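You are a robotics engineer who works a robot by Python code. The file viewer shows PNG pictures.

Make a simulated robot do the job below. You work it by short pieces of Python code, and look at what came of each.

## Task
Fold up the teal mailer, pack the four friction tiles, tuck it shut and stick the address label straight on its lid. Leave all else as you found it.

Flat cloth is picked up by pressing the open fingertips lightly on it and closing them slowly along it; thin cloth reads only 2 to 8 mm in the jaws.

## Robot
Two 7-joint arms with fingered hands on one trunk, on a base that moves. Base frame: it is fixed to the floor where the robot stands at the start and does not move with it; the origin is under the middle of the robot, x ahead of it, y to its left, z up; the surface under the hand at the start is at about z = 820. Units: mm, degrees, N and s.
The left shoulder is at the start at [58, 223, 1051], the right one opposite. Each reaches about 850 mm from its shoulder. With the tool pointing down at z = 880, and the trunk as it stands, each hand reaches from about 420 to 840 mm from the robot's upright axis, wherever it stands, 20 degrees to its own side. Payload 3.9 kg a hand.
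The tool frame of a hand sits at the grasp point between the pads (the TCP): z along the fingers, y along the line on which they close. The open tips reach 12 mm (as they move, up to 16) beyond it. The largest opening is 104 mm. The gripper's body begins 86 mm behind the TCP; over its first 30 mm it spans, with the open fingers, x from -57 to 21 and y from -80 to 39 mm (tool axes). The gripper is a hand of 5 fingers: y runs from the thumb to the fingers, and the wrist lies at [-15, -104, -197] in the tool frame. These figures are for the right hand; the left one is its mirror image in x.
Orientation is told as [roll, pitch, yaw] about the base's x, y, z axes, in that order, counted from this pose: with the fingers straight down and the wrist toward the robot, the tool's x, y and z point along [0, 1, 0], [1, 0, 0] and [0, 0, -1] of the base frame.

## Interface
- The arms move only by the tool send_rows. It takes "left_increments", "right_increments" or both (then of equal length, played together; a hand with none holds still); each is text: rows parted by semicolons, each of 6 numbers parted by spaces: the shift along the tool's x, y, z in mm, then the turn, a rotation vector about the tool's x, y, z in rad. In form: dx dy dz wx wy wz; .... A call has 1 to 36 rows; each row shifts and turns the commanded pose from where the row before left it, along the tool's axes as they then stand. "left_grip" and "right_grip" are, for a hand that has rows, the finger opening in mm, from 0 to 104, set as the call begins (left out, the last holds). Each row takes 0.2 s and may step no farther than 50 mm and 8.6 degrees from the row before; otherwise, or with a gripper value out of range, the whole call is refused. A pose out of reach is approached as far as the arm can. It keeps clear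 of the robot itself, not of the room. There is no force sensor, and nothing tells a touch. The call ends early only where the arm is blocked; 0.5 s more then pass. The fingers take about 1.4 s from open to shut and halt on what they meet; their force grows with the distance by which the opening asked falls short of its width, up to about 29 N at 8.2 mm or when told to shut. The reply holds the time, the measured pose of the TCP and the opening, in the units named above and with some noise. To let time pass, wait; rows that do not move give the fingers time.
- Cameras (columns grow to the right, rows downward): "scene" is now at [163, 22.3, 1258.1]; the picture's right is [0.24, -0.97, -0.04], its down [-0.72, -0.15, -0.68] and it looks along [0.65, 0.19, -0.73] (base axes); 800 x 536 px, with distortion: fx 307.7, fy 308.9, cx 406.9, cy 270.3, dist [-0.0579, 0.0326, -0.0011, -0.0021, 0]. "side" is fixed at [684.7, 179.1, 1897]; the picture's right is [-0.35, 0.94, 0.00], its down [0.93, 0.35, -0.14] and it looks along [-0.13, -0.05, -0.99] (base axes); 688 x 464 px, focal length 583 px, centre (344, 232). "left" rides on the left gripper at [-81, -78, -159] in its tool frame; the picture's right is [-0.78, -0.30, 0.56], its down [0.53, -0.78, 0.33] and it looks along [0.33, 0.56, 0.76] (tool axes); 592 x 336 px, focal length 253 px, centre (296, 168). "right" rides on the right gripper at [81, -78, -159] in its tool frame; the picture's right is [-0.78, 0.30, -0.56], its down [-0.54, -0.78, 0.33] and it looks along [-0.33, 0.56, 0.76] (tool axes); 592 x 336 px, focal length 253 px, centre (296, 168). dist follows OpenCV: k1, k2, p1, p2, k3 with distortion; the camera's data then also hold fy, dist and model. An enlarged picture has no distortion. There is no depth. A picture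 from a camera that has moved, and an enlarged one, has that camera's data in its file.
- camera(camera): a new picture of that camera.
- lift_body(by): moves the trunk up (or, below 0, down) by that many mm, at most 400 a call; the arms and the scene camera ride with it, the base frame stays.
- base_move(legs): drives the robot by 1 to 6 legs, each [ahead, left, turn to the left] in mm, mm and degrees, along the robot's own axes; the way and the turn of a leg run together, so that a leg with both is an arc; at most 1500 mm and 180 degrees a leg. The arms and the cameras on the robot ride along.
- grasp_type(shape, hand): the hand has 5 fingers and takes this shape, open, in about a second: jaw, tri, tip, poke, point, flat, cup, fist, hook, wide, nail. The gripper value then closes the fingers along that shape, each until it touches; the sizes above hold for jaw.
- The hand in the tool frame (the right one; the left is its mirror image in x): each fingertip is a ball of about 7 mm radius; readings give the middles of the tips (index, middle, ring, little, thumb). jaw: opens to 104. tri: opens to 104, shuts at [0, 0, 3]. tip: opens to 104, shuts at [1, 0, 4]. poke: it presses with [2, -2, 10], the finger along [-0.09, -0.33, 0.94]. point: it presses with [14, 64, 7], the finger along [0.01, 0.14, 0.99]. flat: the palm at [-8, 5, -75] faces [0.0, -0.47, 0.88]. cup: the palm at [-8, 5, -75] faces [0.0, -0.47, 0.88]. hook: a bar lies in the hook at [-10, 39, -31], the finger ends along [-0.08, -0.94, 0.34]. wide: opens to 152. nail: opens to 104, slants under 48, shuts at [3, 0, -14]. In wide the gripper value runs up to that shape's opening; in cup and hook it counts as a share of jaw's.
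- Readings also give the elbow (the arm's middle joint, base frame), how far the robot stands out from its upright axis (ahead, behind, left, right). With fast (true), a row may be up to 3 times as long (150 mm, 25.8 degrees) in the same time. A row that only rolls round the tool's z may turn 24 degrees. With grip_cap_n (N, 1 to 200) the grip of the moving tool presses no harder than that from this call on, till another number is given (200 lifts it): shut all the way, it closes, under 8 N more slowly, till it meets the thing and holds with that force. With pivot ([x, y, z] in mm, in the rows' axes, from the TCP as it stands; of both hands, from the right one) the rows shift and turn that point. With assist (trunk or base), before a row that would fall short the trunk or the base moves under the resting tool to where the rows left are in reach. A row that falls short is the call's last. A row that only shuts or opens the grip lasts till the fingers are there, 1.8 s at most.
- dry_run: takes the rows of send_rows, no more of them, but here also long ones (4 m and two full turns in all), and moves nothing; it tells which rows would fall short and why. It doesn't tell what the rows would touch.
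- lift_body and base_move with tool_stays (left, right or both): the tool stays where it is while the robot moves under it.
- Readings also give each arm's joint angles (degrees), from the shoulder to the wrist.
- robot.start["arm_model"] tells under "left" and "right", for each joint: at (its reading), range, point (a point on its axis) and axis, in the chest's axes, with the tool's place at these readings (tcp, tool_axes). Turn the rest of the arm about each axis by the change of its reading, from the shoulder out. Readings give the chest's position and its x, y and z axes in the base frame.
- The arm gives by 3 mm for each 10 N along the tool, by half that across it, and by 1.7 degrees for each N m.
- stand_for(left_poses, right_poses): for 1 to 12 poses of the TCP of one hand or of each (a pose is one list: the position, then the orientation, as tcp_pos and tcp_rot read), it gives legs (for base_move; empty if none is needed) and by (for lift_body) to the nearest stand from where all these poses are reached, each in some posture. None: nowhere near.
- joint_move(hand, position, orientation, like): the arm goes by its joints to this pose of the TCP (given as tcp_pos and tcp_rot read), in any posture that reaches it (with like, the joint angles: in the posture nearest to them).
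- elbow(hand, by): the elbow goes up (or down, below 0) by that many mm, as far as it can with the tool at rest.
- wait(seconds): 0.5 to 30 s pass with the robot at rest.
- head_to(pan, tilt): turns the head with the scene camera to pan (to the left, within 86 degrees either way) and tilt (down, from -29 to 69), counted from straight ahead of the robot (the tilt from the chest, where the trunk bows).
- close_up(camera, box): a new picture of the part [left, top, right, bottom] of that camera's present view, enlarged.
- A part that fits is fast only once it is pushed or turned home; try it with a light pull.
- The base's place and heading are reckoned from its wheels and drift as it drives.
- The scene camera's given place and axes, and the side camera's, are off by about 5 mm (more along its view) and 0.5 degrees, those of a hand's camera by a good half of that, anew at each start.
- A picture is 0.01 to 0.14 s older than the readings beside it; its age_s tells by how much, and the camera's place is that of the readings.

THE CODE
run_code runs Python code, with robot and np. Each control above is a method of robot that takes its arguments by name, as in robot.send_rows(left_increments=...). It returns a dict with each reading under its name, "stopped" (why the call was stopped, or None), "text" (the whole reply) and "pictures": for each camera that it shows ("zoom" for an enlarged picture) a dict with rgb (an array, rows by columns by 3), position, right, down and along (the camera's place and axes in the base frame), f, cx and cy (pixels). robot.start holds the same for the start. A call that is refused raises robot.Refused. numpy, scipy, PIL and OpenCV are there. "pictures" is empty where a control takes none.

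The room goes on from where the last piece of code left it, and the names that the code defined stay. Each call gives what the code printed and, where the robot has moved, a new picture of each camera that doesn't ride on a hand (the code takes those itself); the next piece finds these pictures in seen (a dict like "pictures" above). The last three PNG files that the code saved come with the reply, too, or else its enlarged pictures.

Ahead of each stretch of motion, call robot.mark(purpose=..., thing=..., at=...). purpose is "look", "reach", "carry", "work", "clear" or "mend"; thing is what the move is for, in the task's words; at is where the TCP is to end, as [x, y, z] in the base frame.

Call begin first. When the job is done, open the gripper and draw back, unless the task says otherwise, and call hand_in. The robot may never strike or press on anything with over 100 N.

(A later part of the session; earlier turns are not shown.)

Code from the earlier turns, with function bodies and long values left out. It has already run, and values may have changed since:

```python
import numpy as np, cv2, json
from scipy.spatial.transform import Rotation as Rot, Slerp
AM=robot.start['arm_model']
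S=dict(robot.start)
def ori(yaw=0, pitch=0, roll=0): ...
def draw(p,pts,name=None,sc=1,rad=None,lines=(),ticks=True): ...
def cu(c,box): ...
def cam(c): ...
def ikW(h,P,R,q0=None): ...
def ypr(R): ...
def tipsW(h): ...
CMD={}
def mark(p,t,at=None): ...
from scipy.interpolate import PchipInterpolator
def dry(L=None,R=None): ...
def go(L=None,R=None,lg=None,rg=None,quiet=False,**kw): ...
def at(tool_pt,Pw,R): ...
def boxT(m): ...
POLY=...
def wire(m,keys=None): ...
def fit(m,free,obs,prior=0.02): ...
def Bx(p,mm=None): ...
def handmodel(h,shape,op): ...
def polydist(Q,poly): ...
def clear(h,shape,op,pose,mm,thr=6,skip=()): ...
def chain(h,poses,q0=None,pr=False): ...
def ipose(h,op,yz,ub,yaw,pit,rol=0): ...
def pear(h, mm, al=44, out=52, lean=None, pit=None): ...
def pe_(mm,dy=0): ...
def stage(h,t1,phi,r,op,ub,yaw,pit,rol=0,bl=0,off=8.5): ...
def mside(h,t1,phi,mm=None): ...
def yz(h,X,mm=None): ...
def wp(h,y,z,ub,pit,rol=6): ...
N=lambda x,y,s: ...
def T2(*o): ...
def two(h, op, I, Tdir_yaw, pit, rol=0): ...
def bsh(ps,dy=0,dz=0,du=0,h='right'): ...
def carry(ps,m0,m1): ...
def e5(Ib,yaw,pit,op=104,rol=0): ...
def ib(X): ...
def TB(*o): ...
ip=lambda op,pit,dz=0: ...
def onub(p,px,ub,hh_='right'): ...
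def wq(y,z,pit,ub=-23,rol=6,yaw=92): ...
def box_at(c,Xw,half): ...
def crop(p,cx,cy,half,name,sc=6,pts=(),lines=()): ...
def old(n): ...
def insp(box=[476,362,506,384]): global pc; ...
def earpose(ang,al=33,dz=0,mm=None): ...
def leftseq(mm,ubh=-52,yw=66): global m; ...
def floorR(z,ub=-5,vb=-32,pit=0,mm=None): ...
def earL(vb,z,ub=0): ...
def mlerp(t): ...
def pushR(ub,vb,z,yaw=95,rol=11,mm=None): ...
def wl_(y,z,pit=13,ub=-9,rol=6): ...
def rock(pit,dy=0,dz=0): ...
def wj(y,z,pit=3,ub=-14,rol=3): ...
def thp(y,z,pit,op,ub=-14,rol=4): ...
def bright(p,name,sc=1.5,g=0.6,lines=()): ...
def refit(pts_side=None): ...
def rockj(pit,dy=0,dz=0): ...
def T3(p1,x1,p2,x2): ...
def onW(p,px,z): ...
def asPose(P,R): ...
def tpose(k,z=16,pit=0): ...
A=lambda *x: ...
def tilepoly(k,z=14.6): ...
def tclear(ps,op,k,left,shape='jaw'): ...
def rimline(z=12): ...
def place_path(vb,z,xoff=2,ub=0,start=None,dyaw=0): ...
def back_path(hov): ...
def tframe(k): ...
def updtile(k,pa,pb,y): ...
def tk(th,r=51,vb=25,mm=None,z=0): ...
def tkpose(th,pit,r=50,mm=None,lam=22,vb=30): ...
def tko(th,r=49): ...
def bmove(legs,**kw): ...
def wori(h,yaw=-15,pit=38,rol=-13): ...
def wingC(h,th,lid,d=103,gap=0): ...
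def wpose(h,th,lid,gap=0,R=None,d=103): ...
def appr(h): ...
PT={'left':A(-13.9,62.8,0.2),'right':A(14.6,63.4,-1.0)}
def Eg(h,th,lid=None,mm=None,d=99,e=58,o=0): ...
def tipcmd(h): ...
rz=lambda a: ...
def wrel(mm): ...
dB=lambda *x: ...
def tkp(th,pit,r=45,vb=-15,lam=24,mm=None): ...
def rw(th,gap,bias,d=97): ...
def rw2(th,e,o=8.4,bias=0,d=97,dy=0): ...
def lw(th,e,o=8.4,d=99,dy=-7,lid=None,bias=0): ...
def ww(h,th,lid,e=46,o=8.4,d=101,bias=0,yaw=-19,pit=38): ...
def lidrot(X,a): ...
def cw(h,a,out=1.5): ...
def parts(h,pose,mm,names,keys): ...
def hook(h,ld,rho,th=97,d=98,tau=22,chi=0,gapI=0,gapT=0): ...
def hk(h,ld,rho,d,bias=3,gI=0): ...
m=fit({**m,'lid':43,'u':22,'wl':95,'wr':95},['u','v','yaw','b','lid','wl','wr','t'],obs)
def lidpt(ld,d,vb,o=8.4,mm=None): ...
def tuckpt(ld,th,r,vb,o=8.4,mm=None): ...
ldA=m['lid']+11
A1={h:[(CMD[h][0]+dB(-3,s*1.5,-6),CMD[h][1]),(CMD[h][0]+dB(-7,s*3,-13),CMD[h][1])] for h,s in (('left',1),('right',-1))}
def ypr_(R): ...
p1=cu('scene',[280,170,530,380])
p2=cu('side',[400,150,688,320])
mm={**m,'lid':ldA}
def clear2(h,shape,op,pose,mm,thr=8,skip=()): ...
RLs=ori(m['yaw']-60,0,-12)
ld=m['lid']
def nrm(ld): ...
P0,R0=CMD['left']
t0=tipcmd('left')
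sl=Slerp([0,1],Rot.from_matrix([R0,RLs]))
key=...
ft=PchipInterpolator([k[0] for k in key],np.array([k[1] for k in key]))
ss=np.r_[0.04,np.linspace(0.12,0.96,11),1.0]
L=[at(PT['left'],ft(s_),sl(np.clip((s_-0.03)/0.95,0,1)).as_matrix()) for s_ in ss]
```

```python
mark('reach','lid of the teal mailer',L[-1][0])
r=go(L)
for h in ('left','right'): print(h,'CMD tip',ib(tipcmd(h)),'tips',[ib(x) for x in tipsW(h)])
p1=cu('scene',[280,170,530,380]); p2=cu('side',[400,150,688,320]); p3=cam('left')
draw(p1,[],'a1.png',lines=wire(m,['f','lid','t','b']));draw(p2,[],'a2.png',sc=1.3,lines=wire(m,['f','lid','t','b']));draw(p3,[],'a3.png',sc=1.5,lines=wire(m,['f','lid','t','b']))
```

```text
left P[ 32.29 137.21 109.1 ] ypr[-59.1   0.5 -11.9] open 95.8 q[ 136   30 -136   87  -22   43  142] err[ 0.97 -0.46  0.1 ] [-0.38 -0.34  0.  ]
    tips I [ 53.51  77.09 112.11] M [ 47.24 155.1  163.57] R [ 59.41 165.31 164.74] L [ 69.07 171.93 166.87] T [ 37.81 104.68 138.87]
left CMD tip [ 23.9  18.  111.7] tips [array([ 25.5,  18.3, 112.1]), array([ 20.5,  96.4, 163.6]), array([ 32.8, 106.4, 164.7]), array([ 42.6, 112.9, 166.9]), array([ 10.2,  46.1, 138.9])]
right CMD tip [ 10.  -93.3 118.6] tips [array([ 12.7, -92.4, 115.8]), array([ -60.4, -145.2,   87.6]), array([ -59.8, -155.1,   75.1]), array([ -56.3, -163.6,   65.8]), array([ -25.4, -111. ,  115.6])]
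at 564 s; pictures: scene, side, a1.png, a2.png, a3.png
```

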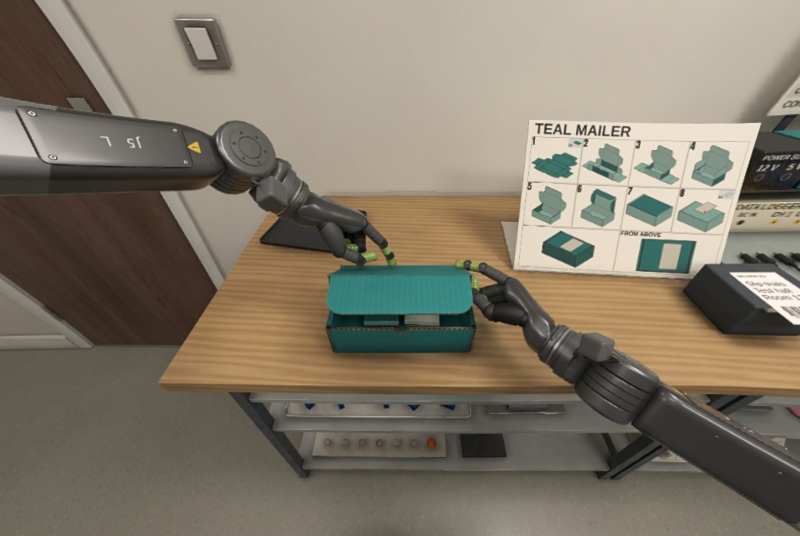

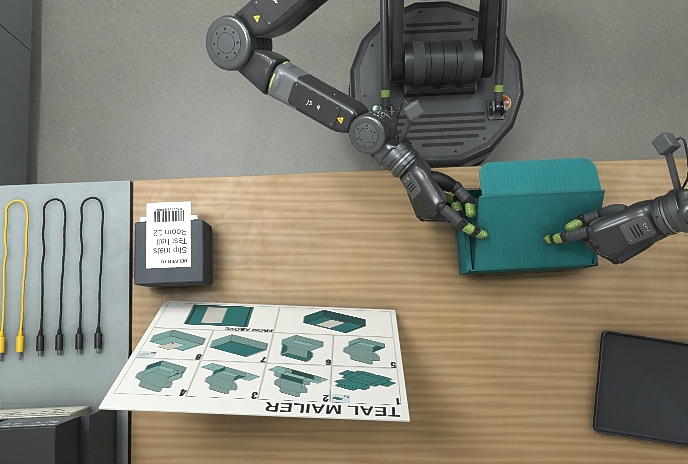

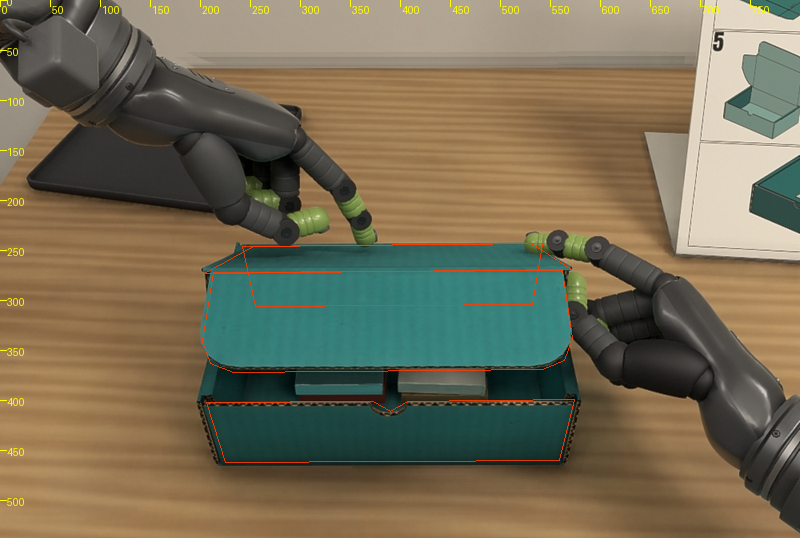

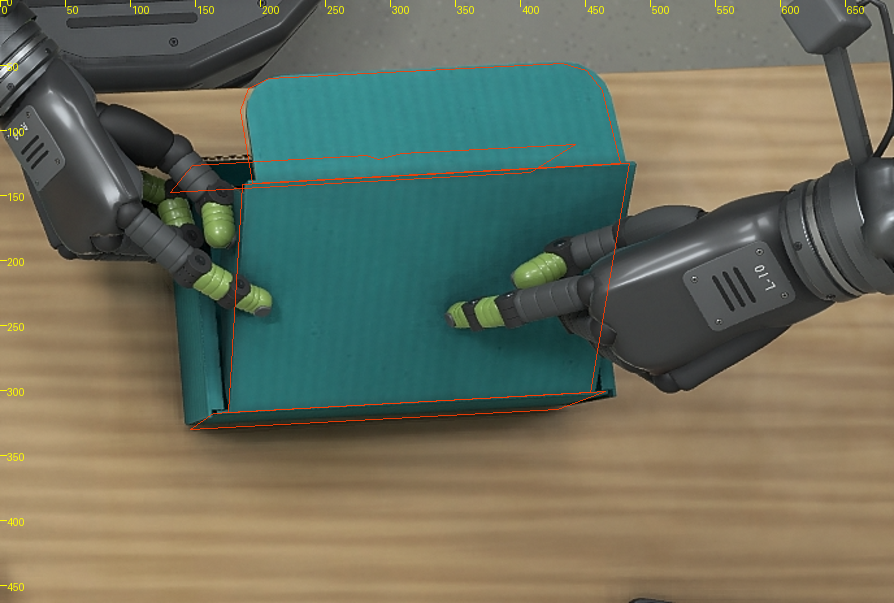

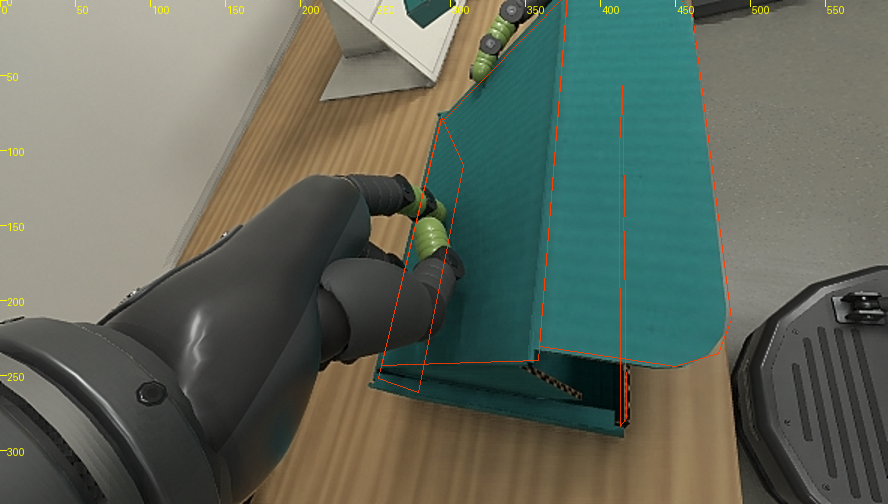

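```python
m['v']=59.0
seq=[(ld,48,42),(ld,75,42),(ld,104,42),(ld+8,104,40),(ld+14,104,32)]
for yw,pi,ro in [(45,32,0),(50,32,5),(45,25,0),(45,35,8),(55,25,10),(40,25,0),(60,30,15),(40,30,0),(50,40,10)]:
    R_=ori(m['yaw']+yw,pi,ro); q=np.array(S['right_joint angles']); print(yw,pi,ro,'n_tool',(R_.T@[1,0,0]).round(2))
    for l_,th,r_ in seq:
        ps=at(PT['right'],tuckpt(l_,th,r_,-5),R_); q,e=ikW('right',ps[0],ps[1],q)
        print('    ',ib(tuckpt(l_,th,r_,-5)),q.round(),round(e,1),clear2('right','point',0,ps,{**m,'lid':l_,'t':th},thr=9))
```

```text
45 32 0 n_tool [-0.72  0.59  0.37]
     [-89.8  -5.  146.7] [ 79.  55. -69. 142.  36. -51.  53.] 0.0 t:I-0 t:M4 t:R4 t:L8
     [-84.5  -5.  127.5] [ 76.  54. -70. 140.  32. -48.  53.] 0.0 t:I-1
     [-69.8  -5.  111.9] [ 74.  54. -71. 137.  31. -45.  52.] 0.0 t:I-1 t:L7
     [-74.   -5.   94.4] [ 71.  54. -72. 137.  26. -44.  52.] 0.0 t:I-1 t:L5
     [-74.9  -5.   87.4] [ 70.  54. -72. 137.  25. -44.  53.] 0.0 t:I-1 t:R8 t:L4
50 32 5 n_tool [-0.8   0.53  0.27]
     [-89.8  -5.  146.7] [ 81.  58. -71. 136.  52. -36.  41.] 0.0 t:I-1 t:M-3 t:R-4 t:L1
     [-84.5  -5.  127.5] [ 78.  58. -72. 134.  48. -34.  40.] 0.0 t:I-1 t:M7 t:R3 t:L-1
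     [-69.8  -5.  111.9] [ 77.  57. -73. 131.  48. -32.  38.] 0.0 t:I-1 t:R-0 t:L-6 wr:L6
     [-74.   -5.   94.4] [ 74.  57. -73. 131.  44. -31.  39.] 0.0 lid:L8 t:I-1 t:M9 t:R-1 t:L-8 wr:L5
     [-74.9  -5.   87.4] [ 72.  57. -73. 131.  42. -30.  39.] 0.0 lid:R8 lid:L1 t:I-1 t:M9 t:R-2 t:L-9 wr:L3
45 25 0 n_tool [-0.72  0.63  0.29]
     [-89.8  -5.  146.7] [ 84.  51. -66. 140.  49. -58.  48.] 0.0 t:I-0
     [-84.5  -5.  127.5] [ 81.  52. -67. 139.  46. -56.  47.] 0.0 t:I-1
     [-69.8  -5.  111.9] [ 79.  51. -69. 136.  44. -53.  46.] 0.0 t:I-1 t:L8
     [-74.   -5.   94.4] [ 76.  52. -70. 136.  40. -52.  46.] 0.0 t:I-1 t:L6
     [-74.9  -5.   87.4] [ 74.  52. -70. 137.  38. -52.  47.] 0.0 lid:L8 t:I-1 t:R8 t:L4
45 35 8 n_tool [-0.77  0.57  0.3 ]
     [-89.8  -5.  146.7] [ 79.  59. -73. 138.  38. -35.  54.] 0.0 t:I-1 t:M-3 t:R-6 t:L-3
     [-84.5  -5.  127.5] [ 76.  58. -73. 137.  35. -33.  53.] 0.0 t:I-1 t:M7 t:R2 t:L-2
     [-69.8  -5.  111.9] [ 75.  57. -75. 133.  34. -31.  52.] 0.0 t:I-1 t:R2 t:L-4 wr:L8
     [-74.   -5.   94.4] [ 71.  57. -74. 133.  29. -30.  53.] 0.0 t:I-1 t:R2 t:L-4 wr:L8
     [-74.9  -5.   87.4] [ 69.  57. -74. 133.  28. -29.  53.] 0.0 f:R9 f:L7 t:I-1 t:R2 t:L-4 wr:L7
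55 25 10 n_tool [-0.86  0.51  0.09]
     [-89.8  -5.  146.7] [ 144.   47. -139.  127.    4.    0.  112.] 0.0 t:I-1 t:M-2 t:R-1 t:L2
     [-84.5  -5.  127.5] [ 139.   47. -137.  126.    3.   -1.  110.] 0.0 lid:L8 t:I-1 t:M6 t:R-2 t:L-7
     [-69.8  -5.  111.9] [ 134.   47. -135.  123.    1.   -0.  109.] 0.0 lid:R4 lid:L-4 lid:palm5 t:I-1 t:M3 t:R-8 t:L-9 t:palm9 wr:L-3
     [-74.   -5.   94.4] [ 130.   48. -134.  124.   -0.   -2.  108.] 0.0 lid:R-1 lid:L-6 lid:palm2 t:I-1 t:M2 t:R-10 t:L-7 t:palm6 wr:L-7 wr:palm6
     [-74.9  -5.   87.4] [ 128.   48. -133.  124.   -1.   -3.  107.] 0.0 lid:M6 lid:R-6 lid:L-10 lid:palm5 t:I-1 t:M1 t:R-10 t:L-7 t:palm8 wr:L-10 wr:palm8
40 25 0 n_tool [-0.65  0.69  0.32]
     [-89.8  -5.  146.7] [ 84.  49. -67. 142.  44. -66.  56.] 0.0 t:I-0
     [-84.5  -5.  127.5] [ 81.  49. -68. 141.  40. -64.  55.] 0.0 t:I-1
     [-69.8  -5.  111.9] [ 79.  49. -70. 139.  37. -60.  54.] 0.0 t:I-1
     [-74.   -5.   94.4] [ 76.  49. -71. 139.  33. -60.  54.] 0.0 t:I-1
     [-74.9  -5.   87.4] [ 75.  49. -71. 139.  32. -59.  55.] 0.0 t:I-1
60 30 15 n_tool [-0.91  0.42  0.01]
     [-89.8  -5.  146.7] [ 121.   55. -118.  121.  -29.   13.  135.] 0.0 lid:L2 t:I-1 t:T4 t:M-9 t:R-9 t:L-9
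     [-84.5  -5.  127.5] [ 117.   55. -116.  119.  -30.   13.  132.] 0.0 lid:R8 lid:L-4 lid:palm7 t:I-1 t:M-6 t:R-10 t:L-8 wr:L1
     [-69.8  -5.  111.9] [ 112.   54. -113.  116.  -29.   14.  129.] 0.0 lid:M8 lid:R-7 lid:L-4 lid:palm-6 t:I-1 t:M-5 t:R-10 t:L2 t:palm-3 wr:R1 wr:L-9 wr:palm1
     [-74.   -5.   94.4] [ 109.   54. -113.  116.  -30.   13.  127.] 0.0 f:M6 f:R7 lid:M2 lid:R-11 lid:L-4 lid:palm-10 t:I-1 t:M-6 t:R-10 t:L1 t:palm-6 wr:R-4 wr:L-9 wr:palm-5 r2:L8 r3:L8
     [-74.9  -5.   87.4] [ 107.   54. -112.  116.  -30.   13.  127.] 0.0 f:M0 f:R0 lid:I7(z-40) lid:M-3 lid:R-11 lid:L-7 lid:palm-5 t:I-1 t:M-6 t:R-8 t:L1 t:palm-2 efr:L8 wr:R-2 wr:L-9 wr:palm-3 r1:L6 r2:R7 r2:L2 r3:R7 r3:L2
40 30 0 n_tool [-0.65  0.65  0.38]
     [-89.8  -5.  146.7] [ 80.  50. -68. 144.  34. -62.  58.] 0.0 t:I-0 t:R9
     [-84.5  -5.  127.5] [ 77.  51. -69. 143.  30. -59.  58.] 0.0 t:I-1
     [-69.8  -5.  111.9] [ 75.  51. -71. 140.  28. -56.  57.] 0.0 t:I-1
     [-74.   -5.   94.4] [ 72.  51. -72. 140.  24. -55.  57.] 0.0 t:I-1
     [-74.9  -5.   87.4] [ 70.  51. -72. 140.  22. -54.  57.] 0.0 t:I-1
50 40 10 n_tool [-0.83  0.48  0.26]
     [-89.8  -5.  146.7] [ 94.  62. -94. 133.  24. -15.  68.] 0.0 t:I-0 t:T5 t:M-9 t:R-9 t:L-10
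     [-84.5  -5.  127.5] [ 89.  61. -92. 131.  20. -14.  68.] 0.0 t:I-1 t:M-3 t:R-9 t:L-10
     [-69.8  -5.  111.9] [ 86.  60. -92. 128.  19. -12.  67.] 0.0 t:I-1 t:M4 t:R-7 t:L-8 wr:L-0
     [-74.   -5.   94.4] [ 81.  59. -89. 127.  15. -12.  67.] 0.0 f:M9 f:R2 f:L0 t:I-1 t:M5 t:R-7 t:L-8 efr:L5 wr:L-1 r1:L5 r2:L3 r3:L3
     [-74.9  -5.   87.4] [ 79.  59. -88. 127.  14. -12.  67.] 0.0 f:M6 f:R-2 f:L-6 lid:R8 lid:L9 t:I-1 t:M5 t:R-6 t:L-8 efr:L1 wr:L-2 r1:L3 r2:L1 r3:L1
at 564 s; pictures: none, as the robot has not moved
```

```python
RRt=ori(m['yaw']+42,25,0)
P0,R0=CMD['right']; t0=tipcmd('right')
sl=Slerp([0,1],Rot.from_matrix([R0,RRt]))
key=[(0,t0),(0.07,t0+dB(5,-10,12)),(0.3,Bx([5,-112,165])),(0.6,Bx([-45,-85,188])),(0.88,Bx([-88,-16,180])),(1.0,tuckpt(ld,48,42,0,o=17))]
ft=PchipInterpolator([k[0] for k in key],np.array([k[1] for k in key]))
ss=np.r_[0.045,np.linspace(0.125,0.96,12),1.0]
Rr=[at(PT['right'],ft(s_),sl(np.clip((s_-0.03)/0.93,0,1)).as_matrix()) for s_ in ss]
pv=(P0,R0)
for (P,R),(q,e) in zip(Rr,chain('right',Rr)):
    print(P.round(),ypr(R).round(),ib(P+R@PT['right']),q.round(),round(e,1),round(np.linalg.norm(P-pv[0])),round(np.degrees(np.linalg.norm(Rot.from_matrix(pv[1].T@R).as_rotvec())),1),clear2('right','point',0,(P,R),{**m,'lid':ld-2},thr=10)); pv=(P,R)
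print(dry(None,Rr))
```

```text
[-10. -40.  90.] [-6. 21. 69.] [  14.1 -101.3  126.5] [ 43.  57. -48. 124.   9. -16. 113.] 0.0 12 1.1 lid:I6(z-6) lid:T10 wr:I6(z-6) wr:T4
[ -9. -51. 102.] [-3. 24. 64.] [  14.2 -107.1  139.7] [ 52.  62. -55. 124.  14. -15. 109.] 0.0 16 5.7 
[-10. -59. 113.] [ 1. 26. 58.] [  11.1 -110.4  152. ] [ 62.  66. -63. 125.  21. -14. 104.] 0.0 14 5.4 
[-13. -65. 122.] [ 5. 27. 53.] [   6.5 -111.9  162.4] [ 73.  69. -71. 126.  28. -14.  97.] 0.0 12 5.4 
[-18. -69. 130.] [ 9. 29. 47.] [  -0.3 -110.8  170.6] [ 82.  70. -78. 127.  37. -15.  88.] 0.0 10 5.4 
[-29. -68. 138.] [13. 30. 41.] [ -12.4 -105.5  178.4] [ 89.  71. -83. 129.  44. -18.  79.] 0.0 13 5.4 
[-42. -65. 145.] [18. 30. 35.] [-27.3 -97.3 184.6] [ 94.  72. -84. 132.  48. -22.  73.] 0.0 15 5.4 
[-54. -60. 149.] [22. 30. 29.] [-41.7 -87.6 187.8] [ 98.  71. -85. 134.  51. -26.  69.] 0.0 14 5.4 
[-66. -51. 150.] [26. 30. 23.] [-54.9 -74.5 187.7] [100.  70. -85. 137.  52. -31.  66.] 0.0 14 5.4 
[-78. -35. 151.] [31. 29. 17.] [-69.  -54.  186.2] [102.  66. -85. 139.  50. -38.  66.] 0.0 20 5.4 
[-89. -17. 150.] [35. 28. 11.] [-81.2 -32.1 183.5] [105.  61. -85. 141.  49. -45.  67.] 0.0 21 5.4 
[-94.  -4. 149.] [39. 27.  5.] [-88.2 -15.3 179.7] [107.  56. -86. 141.  49. -50.  66.] 0.0 14 5.4 
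[-95.   4. 138.] [43. 25.  0.] [-91.3  -4.4 165.7] [108.  53. -87. 141.  48. -53.  64.] 0.0 13 5.4 
[-95.   8. 127.] [43. 25. -0.] [-91.8  -0.  155.1] [106.  52. -88. 141.  44. -54.  65.] 0.0 11 0.0 t:I3
every row is in reach
right fingertips at the last pose, as now bent (base frame): [[348.0, 402.0, 973.0], [334.0, 312.0, 995.0], [346.0, 301.0, 998.0], [356.0, 295.0, 1002.0], [328.0, 366.0, 983.0]]
at 564 s; pictures: scene, side
```

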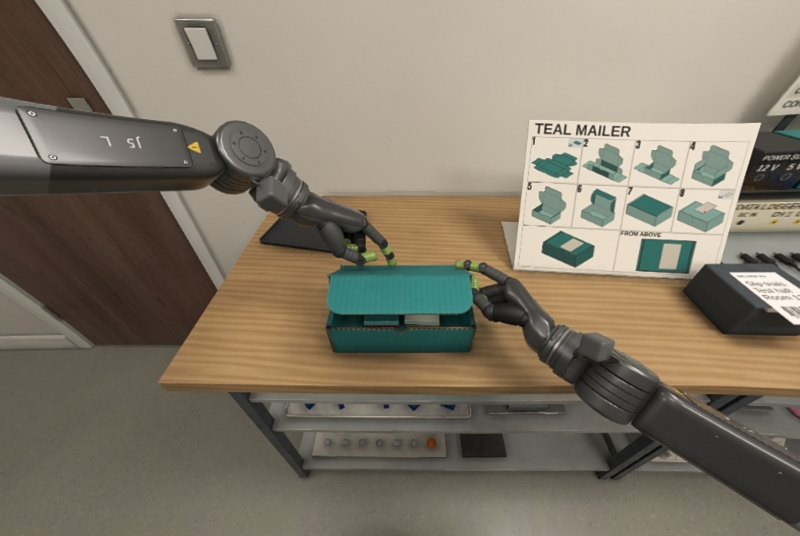

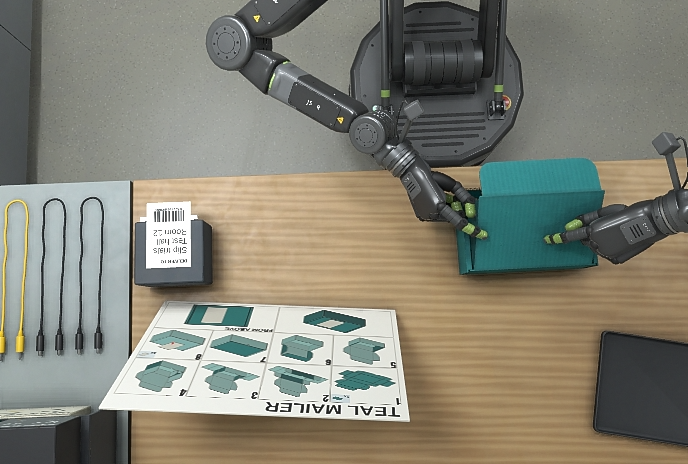

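```python
Rr[-1]=at(PT['right'],tuckpt(ld,48,42,0,o=20),RRt)
mark('reach','tuck flap of the teal mailer',Rr[-1][0])
r=go(None,Rr)
def look(mm=None,keys=('f','lid','t','b'),hand='left'):
    global p1,p2,p3
    mm=mm or m
    for h in ('left','right'): print(h,'CMD tip',ib(tipcmd(h)),'I',ib(tipsW(h)[0]))
    p1=cu('scene',[280,170,530,380]); p2=cu('side',[400,150,688,320]); p3=cam(hand)
    draw(p1,[],'a1.png',lines=wire(mm,keys));draw(p2,[],'a2.png',sc=1.3,lines=wire(mm,keys));draw(p3,[],'a3.png',sc=1.5,lines=wire(mm,keys))
look()
```

```text
right P[-93.46   9.13 128.8 ] ypr[43.1 25.3  0.1] open 96.1 q[110  52 -92 141  44 -52  68] err[ 2.53  1.11 -1.54] [ 0.27 -0.16  0.24]
    tips I [-61.34  58.5  156.64] M [-109.88  -19.65  177.97] R [-103.02  -33.66  181.32] L [-95.16 -43.29 185.21] T [-93.02  32.77 166.49]
left CMD tip [ 23.9  17.4 111.7] I [ 24.3  17.1 113.2]
right CMD tip [-92.5  -0.  158. ] I [-89.6   0.9 156.6]
at 568 s; pictures: scene, side, a1.png, a2.png, a3.png
```

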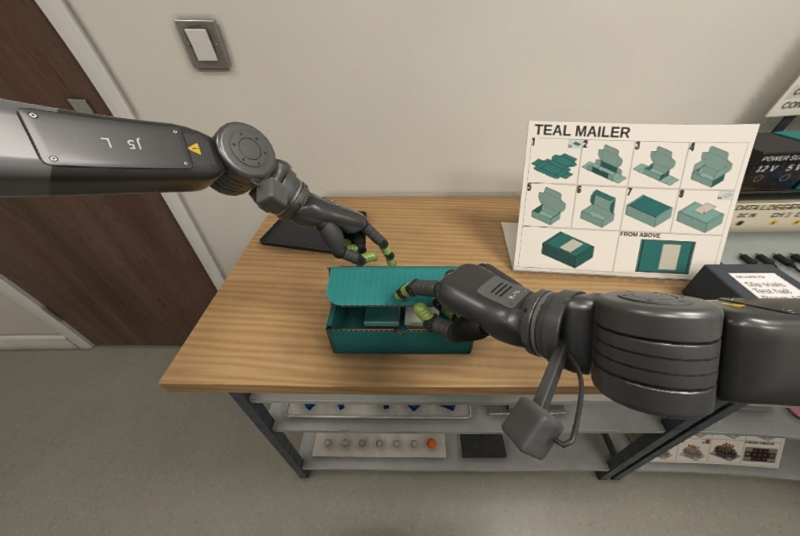

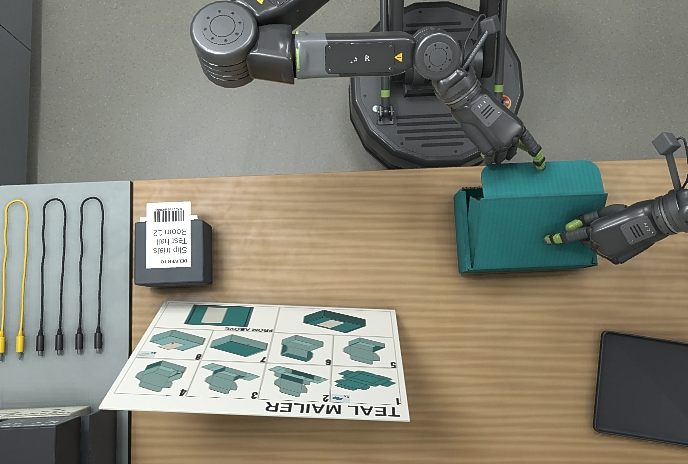

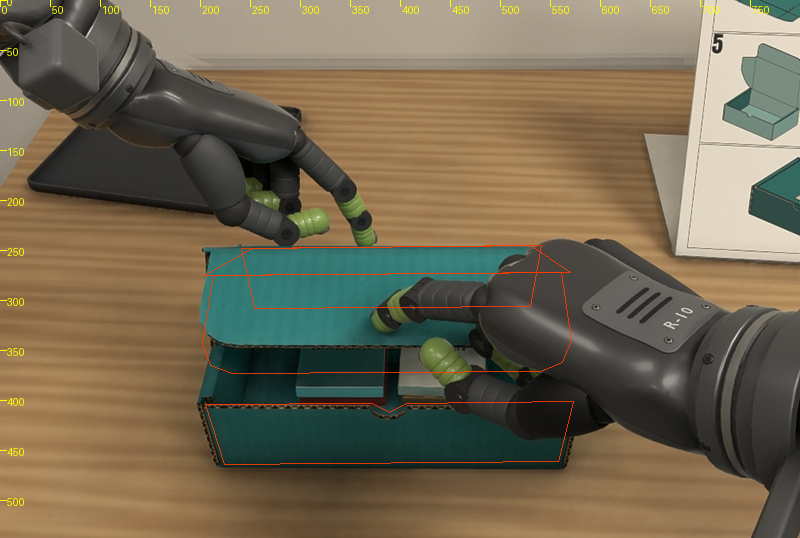

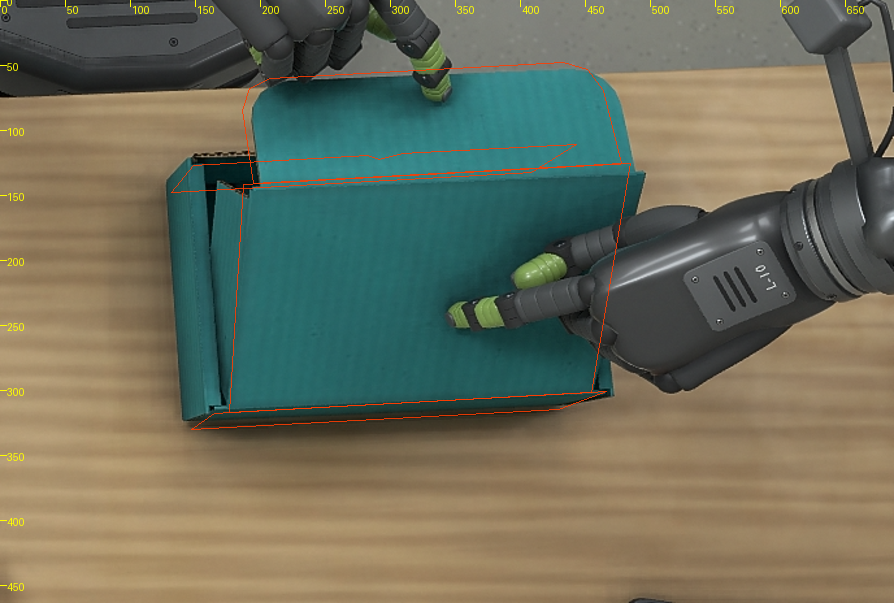

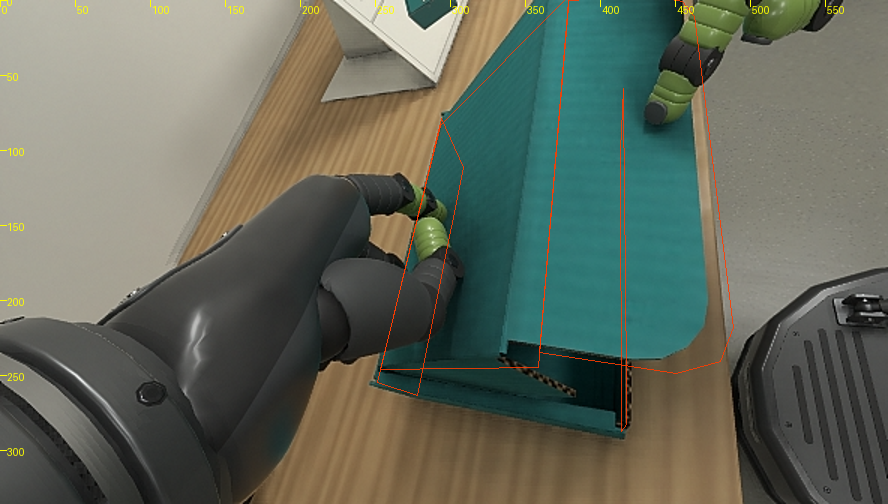

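```python
obs=[(p1,'lid',(279,102),(203,249)),(p1,'f',(-139,110),(204,405)),(p1,'f',(-139,10),(372,404)),(p1,'f',(-72,110),(224,465)),(p1,'f',(-72,-110),(559,464)),
(p2,'lid',(279,102),(495.4,132.3)),(p2,'lid',(279,-102),(191.5,144.6)),(p2,'lid',(140,-102),(177.7,313.8)),(p2,'lid',(140,102),(458.5,298.5)),(p2,'t',(340,79),(438,53)),
(p3,'lid',(279,102),(338,234.7)),(p3,'lid',(140,-102),(294.7,77)),(p3,'t',(340,79),(470.5,210)),(p1,'t',(340,79),(232,346))]
m2=fit(m,['u','v','yaw','b','lid','t'],obs)
keys=('f','lid','t','b','wl','wr')
draw(p1,[],'a1.png',lines=wire(m2,keys));draw(p2,[],'a2.png',sc=1.3,lines=wire(m2,keys));draw(p3,[],'a3.png',sc=1.5,lines=wire(m2,keys))
for h,k in (('left','lid'),('right','t')):
    T=boxT(m2)[k]; print(h,(T[:3,:3].T@(tipsW(h)[0]-T[:3,3])).round(1))
```

```text
{'u': 27.3, 'v': 58.8, 'yaw': 0.8, 'b': 95.3, 'lid': 43.2, 't': 56.6} res [0.1  1.12 0.59 0.43 0.42 0.65 2.95 1.59 2.91 2.89 1.48 7.93 1.39 0.98]
left [199.8  17.3  -6.5]
right [328.6   0.9  -9.1]
at 568 s; pictures: a1.png, a2.png, a3.png
```

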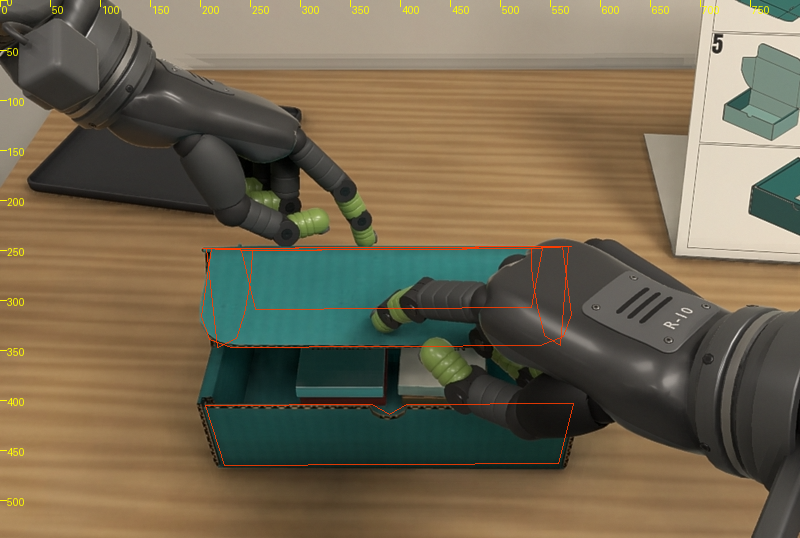

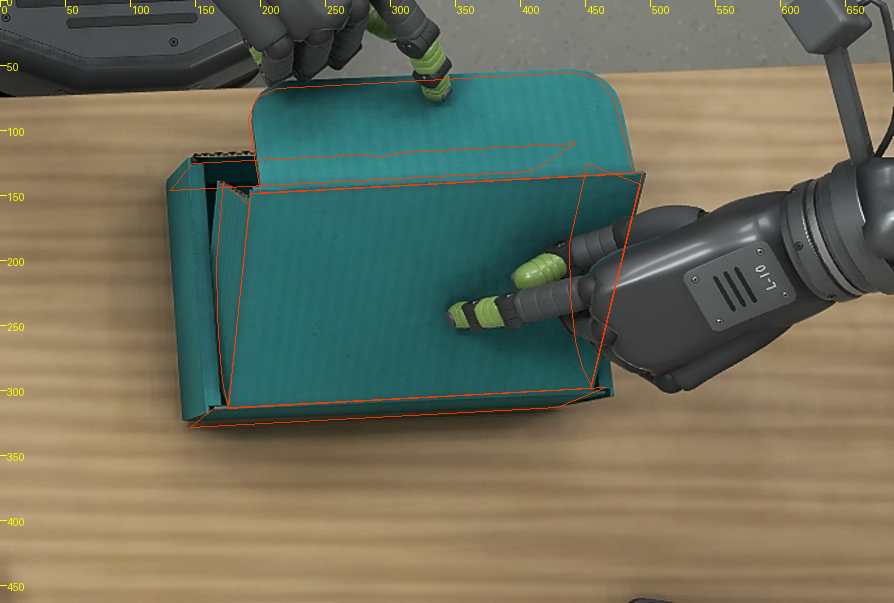

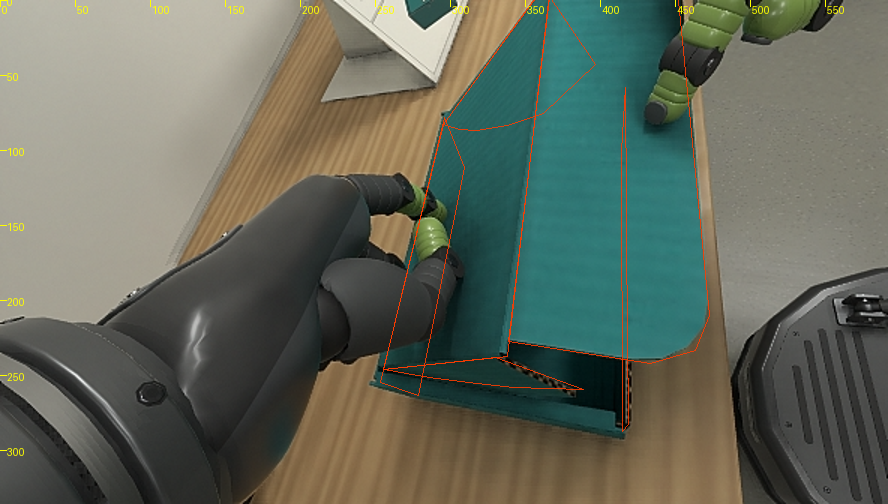

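```python
m=m2
offR=tipsW('right')[0]-tipcmd('right'); print(offR)
offR=np.array([2.3,0.9,-1.3])
Rr=[]
for s_ in [0.12,0.33,0.55,0.78,1.0]:
    Rr.append(at(PT['right'],tuckpt(m['lid']+1.5*s_,m['t']+(82-m['t'])*s_,49.5-1.5*s_,1,o=8.8)-offR,RRt))
    print(ib(Rr[-1][0]+RRt@PT['right']))
mark('work','tuck flap of the teal mailer',Rr[-1][0])
r=go(None,Rr)
look({**m,'lid':m['lid']+1.5,'t':82})
```

```text
[ 2.81  0.96 -1.4 ]
[-90.6   0.1 154.6]
[-89.8   0.1 149.3]
[-88.6   0.1 144. ]
[-86.8   0.1 138.6]
[-84.6   0.1 133.8]
right P[-87.4    8.86 105.5 ] ypr[43.2 25.4  0.1] open 0.0 q[108  52 -95 141  38 -50  69] err[ 1.77  0.63 -0.58] [ 0.34 -0.23  0.34]
    tips I [-55.82  57.57 132.51] M [-103.82  -20.01  154.62] R [-96.95 -34.01 157.95] L [-89.08 -43.63 161.84] T [-87.04  32.45 143.21]
left CMD tip [ 24.8  17.6 111.7] I [ 25.5  18.7 111.2]
right CMD tip [-84.6   0.1 133.8] I [-83.1  -0.1 132.5]
at 569 s; pictures: scene, side, a1.png, a2.png, a3.png
```

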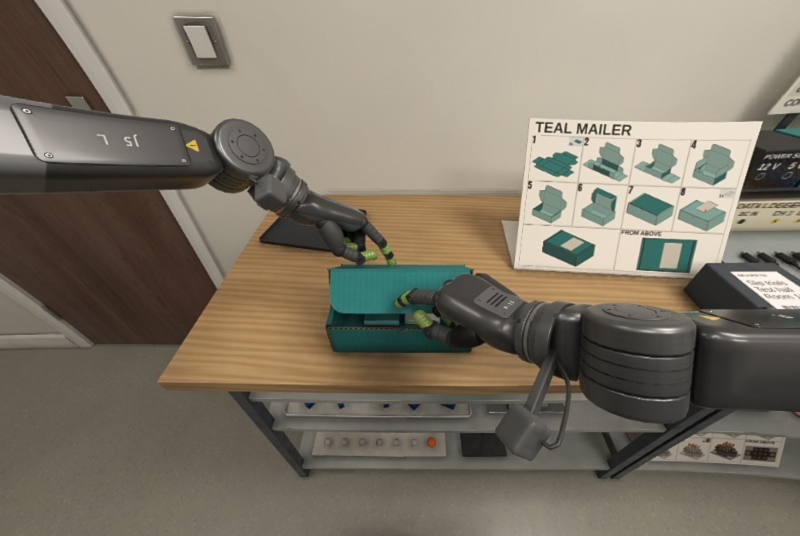

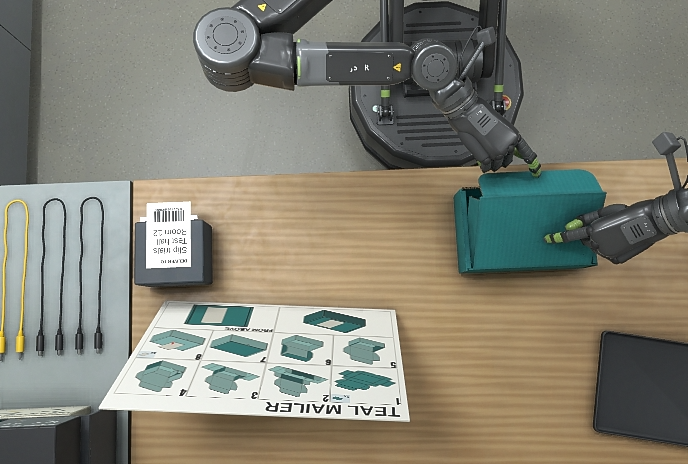

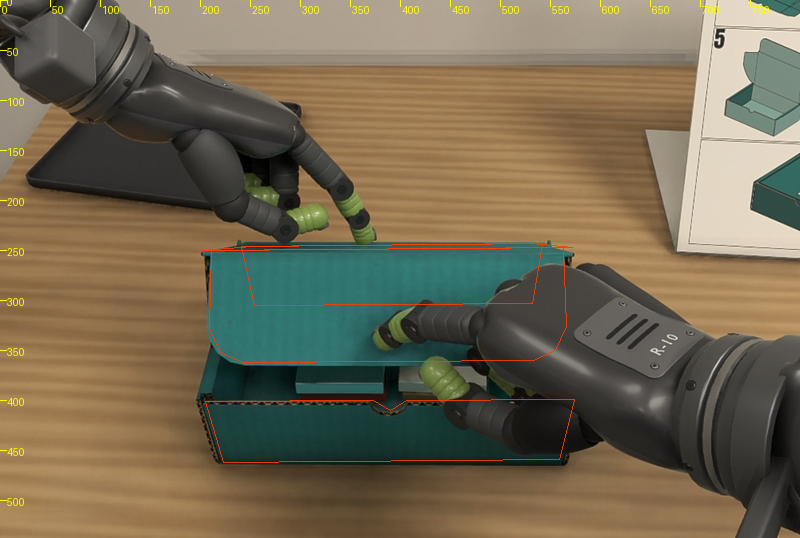

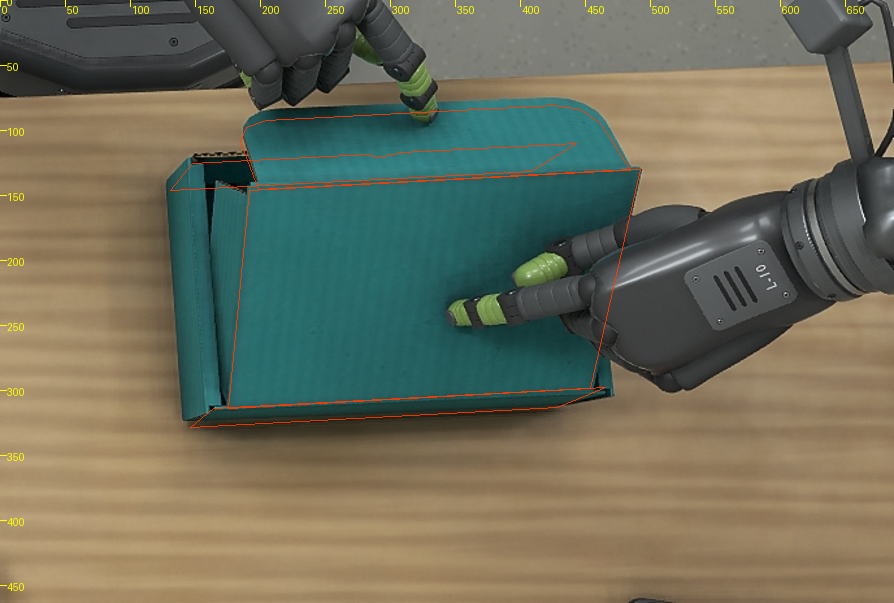

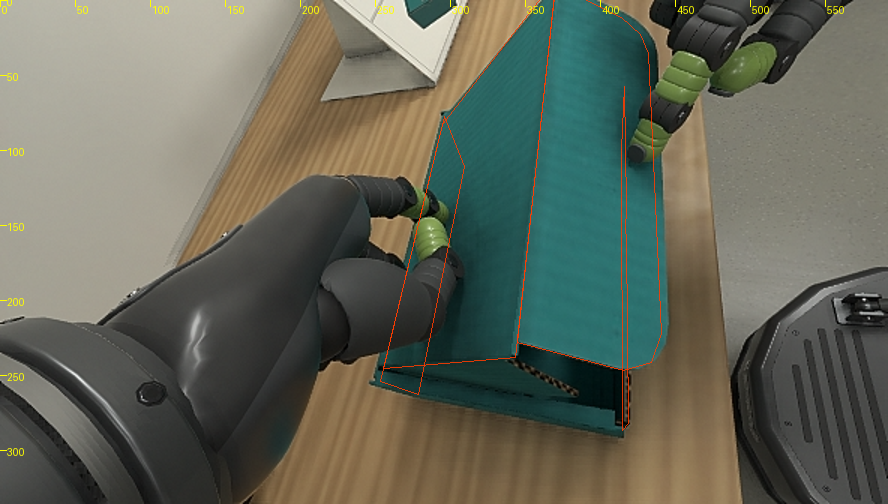

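```python
m['lid']=44.9; m['t']=79
for h,k in (('left','lid'),('right','t')):
    T=boxT(m)[k]; print(h,(T[:3,:3].T@(tipsW(h)[0]-T[:3,3])).round(1),(T[:3,:3].T@(tipcmd(h)-T[:3,3])).round(1))
Rr=[];L=[]
for s_ in [0.1,0.28,0.46,0.64,0.82,1.0]:
    l_=m['lid']+7*s_**1.5; th=m['t']+(106-m['t'])*s_
    Rr.append(at(PT['right'],tuckpt(l_,th,48.5-3.5*s_,1,o=8.8)-offR*(1-0.5*s_),RRt))
    L.append(at(PT['left'],lidpt(l_,60,17.6,o=7),RLs))
    print(ib(Rr[-1][0]+RRt@PT['right']),ib(L[-1][0]+RLs@PT['left']),clear2('right','point',0,Rr[-1],{**m,'lid':l_,'t':th}),'|',clear2('left','point',0,L[-1],{**m,'lid':l_,'t':th}))
print(dry(L,Rr))
```

```text
left [198.1  18.7  -6.9] [198.9  17.6  -6.8]
right [327.5  -0.1  -7.1] [327.9   0.1  -9. ]
[-85.2   0.2 132.7] [ 23.9  17.6 112.3] t:I2 | lid:I-1 lid:T1
[-83.1   0.3 127.6] [ 23.3  17.6 111.7] t:I2 | lid:I-1 lid:T2
[-81.    0.3 121.9] [ 22.5  17.6 110.9] t:I2 | lid:I-1 lid:T3
[-78.7   0.4 116. ] [ 21.4  17.6 109.8] t:I2 | lid:I-1 lid:T3
[-76.3   0.5 110.1] [ 20.3  17.6 108.5] t:I1 | lid:I-1 lid:T4
[-73.7   0.6 104.1] [ 19.1  17.6 107.1] t:I1 | lid:I-1 lid:T6
every row is in reach
left fingertips at the last pose, as now bent (base frame): [[440.0, 462.0, 926.0], [405.0, 531.0, 979.0], [412.0, 546.0, 980.0], [419.0, 556.0, 982.0], [416.0, 482.0, 954.0]]
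right fingertips at the last pose, as now bent (base frame): [[364.0, 409.0, 921.0], [350.0, 319.0, 944.0], [361.0, 309.0, 947.0], [371.0, 302.0, 951.0], [344.0, 374.0, 932.0]]
at 569 s; pictures: scene, side
```

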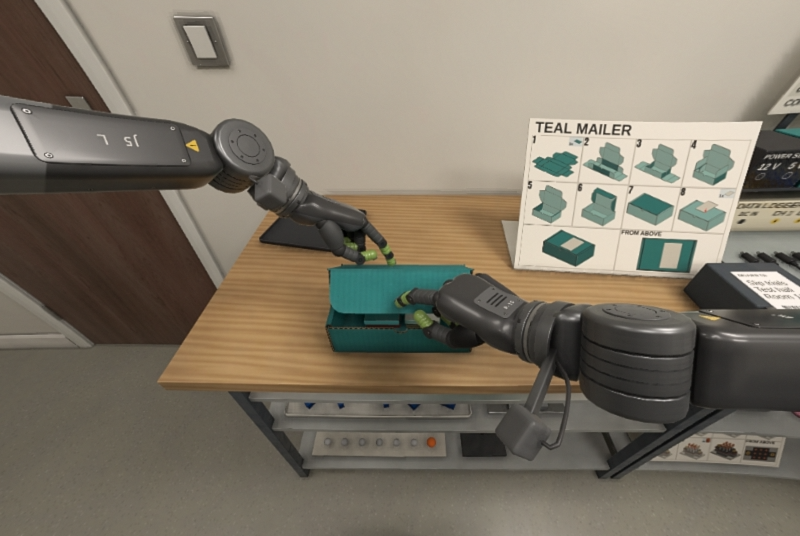

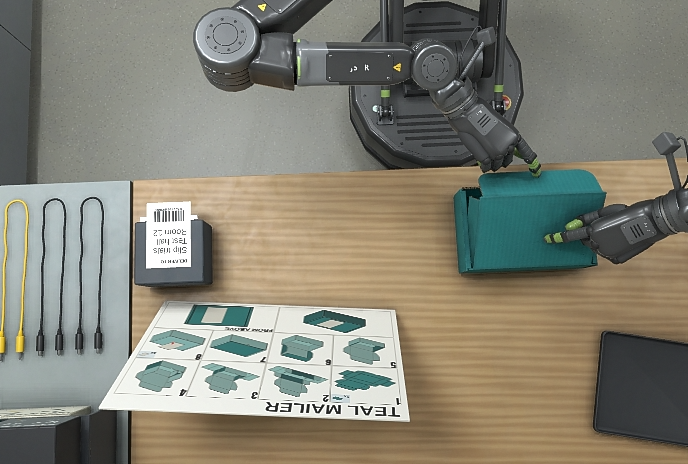

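```python
mark('work','tuck flap of the teal mailer',Rr[-1][0])
r=go(L,Rr)
look({**m,'lid':m['lid']+7,'t':103})
```

```text
left P[ 26.65 137.19 104.9 ] ypr[-58.9   0.5 -11.9] open 0.0 q[ 137   31 -136   89  -22   42  143] err[ 1.07 -0.36  0.5 ] [-0.38 -0.34  0.2 ]
    tips I [ 47.79  75.47 108.46] M [ 41.54 155.14 159.37] R [ 53.67 165.39 160.54] L [ 63.31 172.04 162.67] T [ 32.91 105.54 134.97]
right P[-77.19   9.67  74.7 ] ypr[43.4 25.2  0.1] open 96.0 q[102  51 -97 138  31 -48  69] err[ 1.07  0.85 -1.72] [ 0.2  -0.08  0.54]
    tips I [-46.45  58.41 101.44] M [-93.39 -19.14 123.93] R [-86.46 -33.11 127.28] L [-78.54 -42.7  131.17] T [-76.82  33.35 112.36]
left CMD tip [ 19.1  17.6 107.1] I [ 20.7  16.4 108.5]
right CMD tip [-73.7   0.6 104.1] I [-73.7   0.6 101.4]
at 572 s; pictures: scene, side, a1.png, a2.png, a3.png
```

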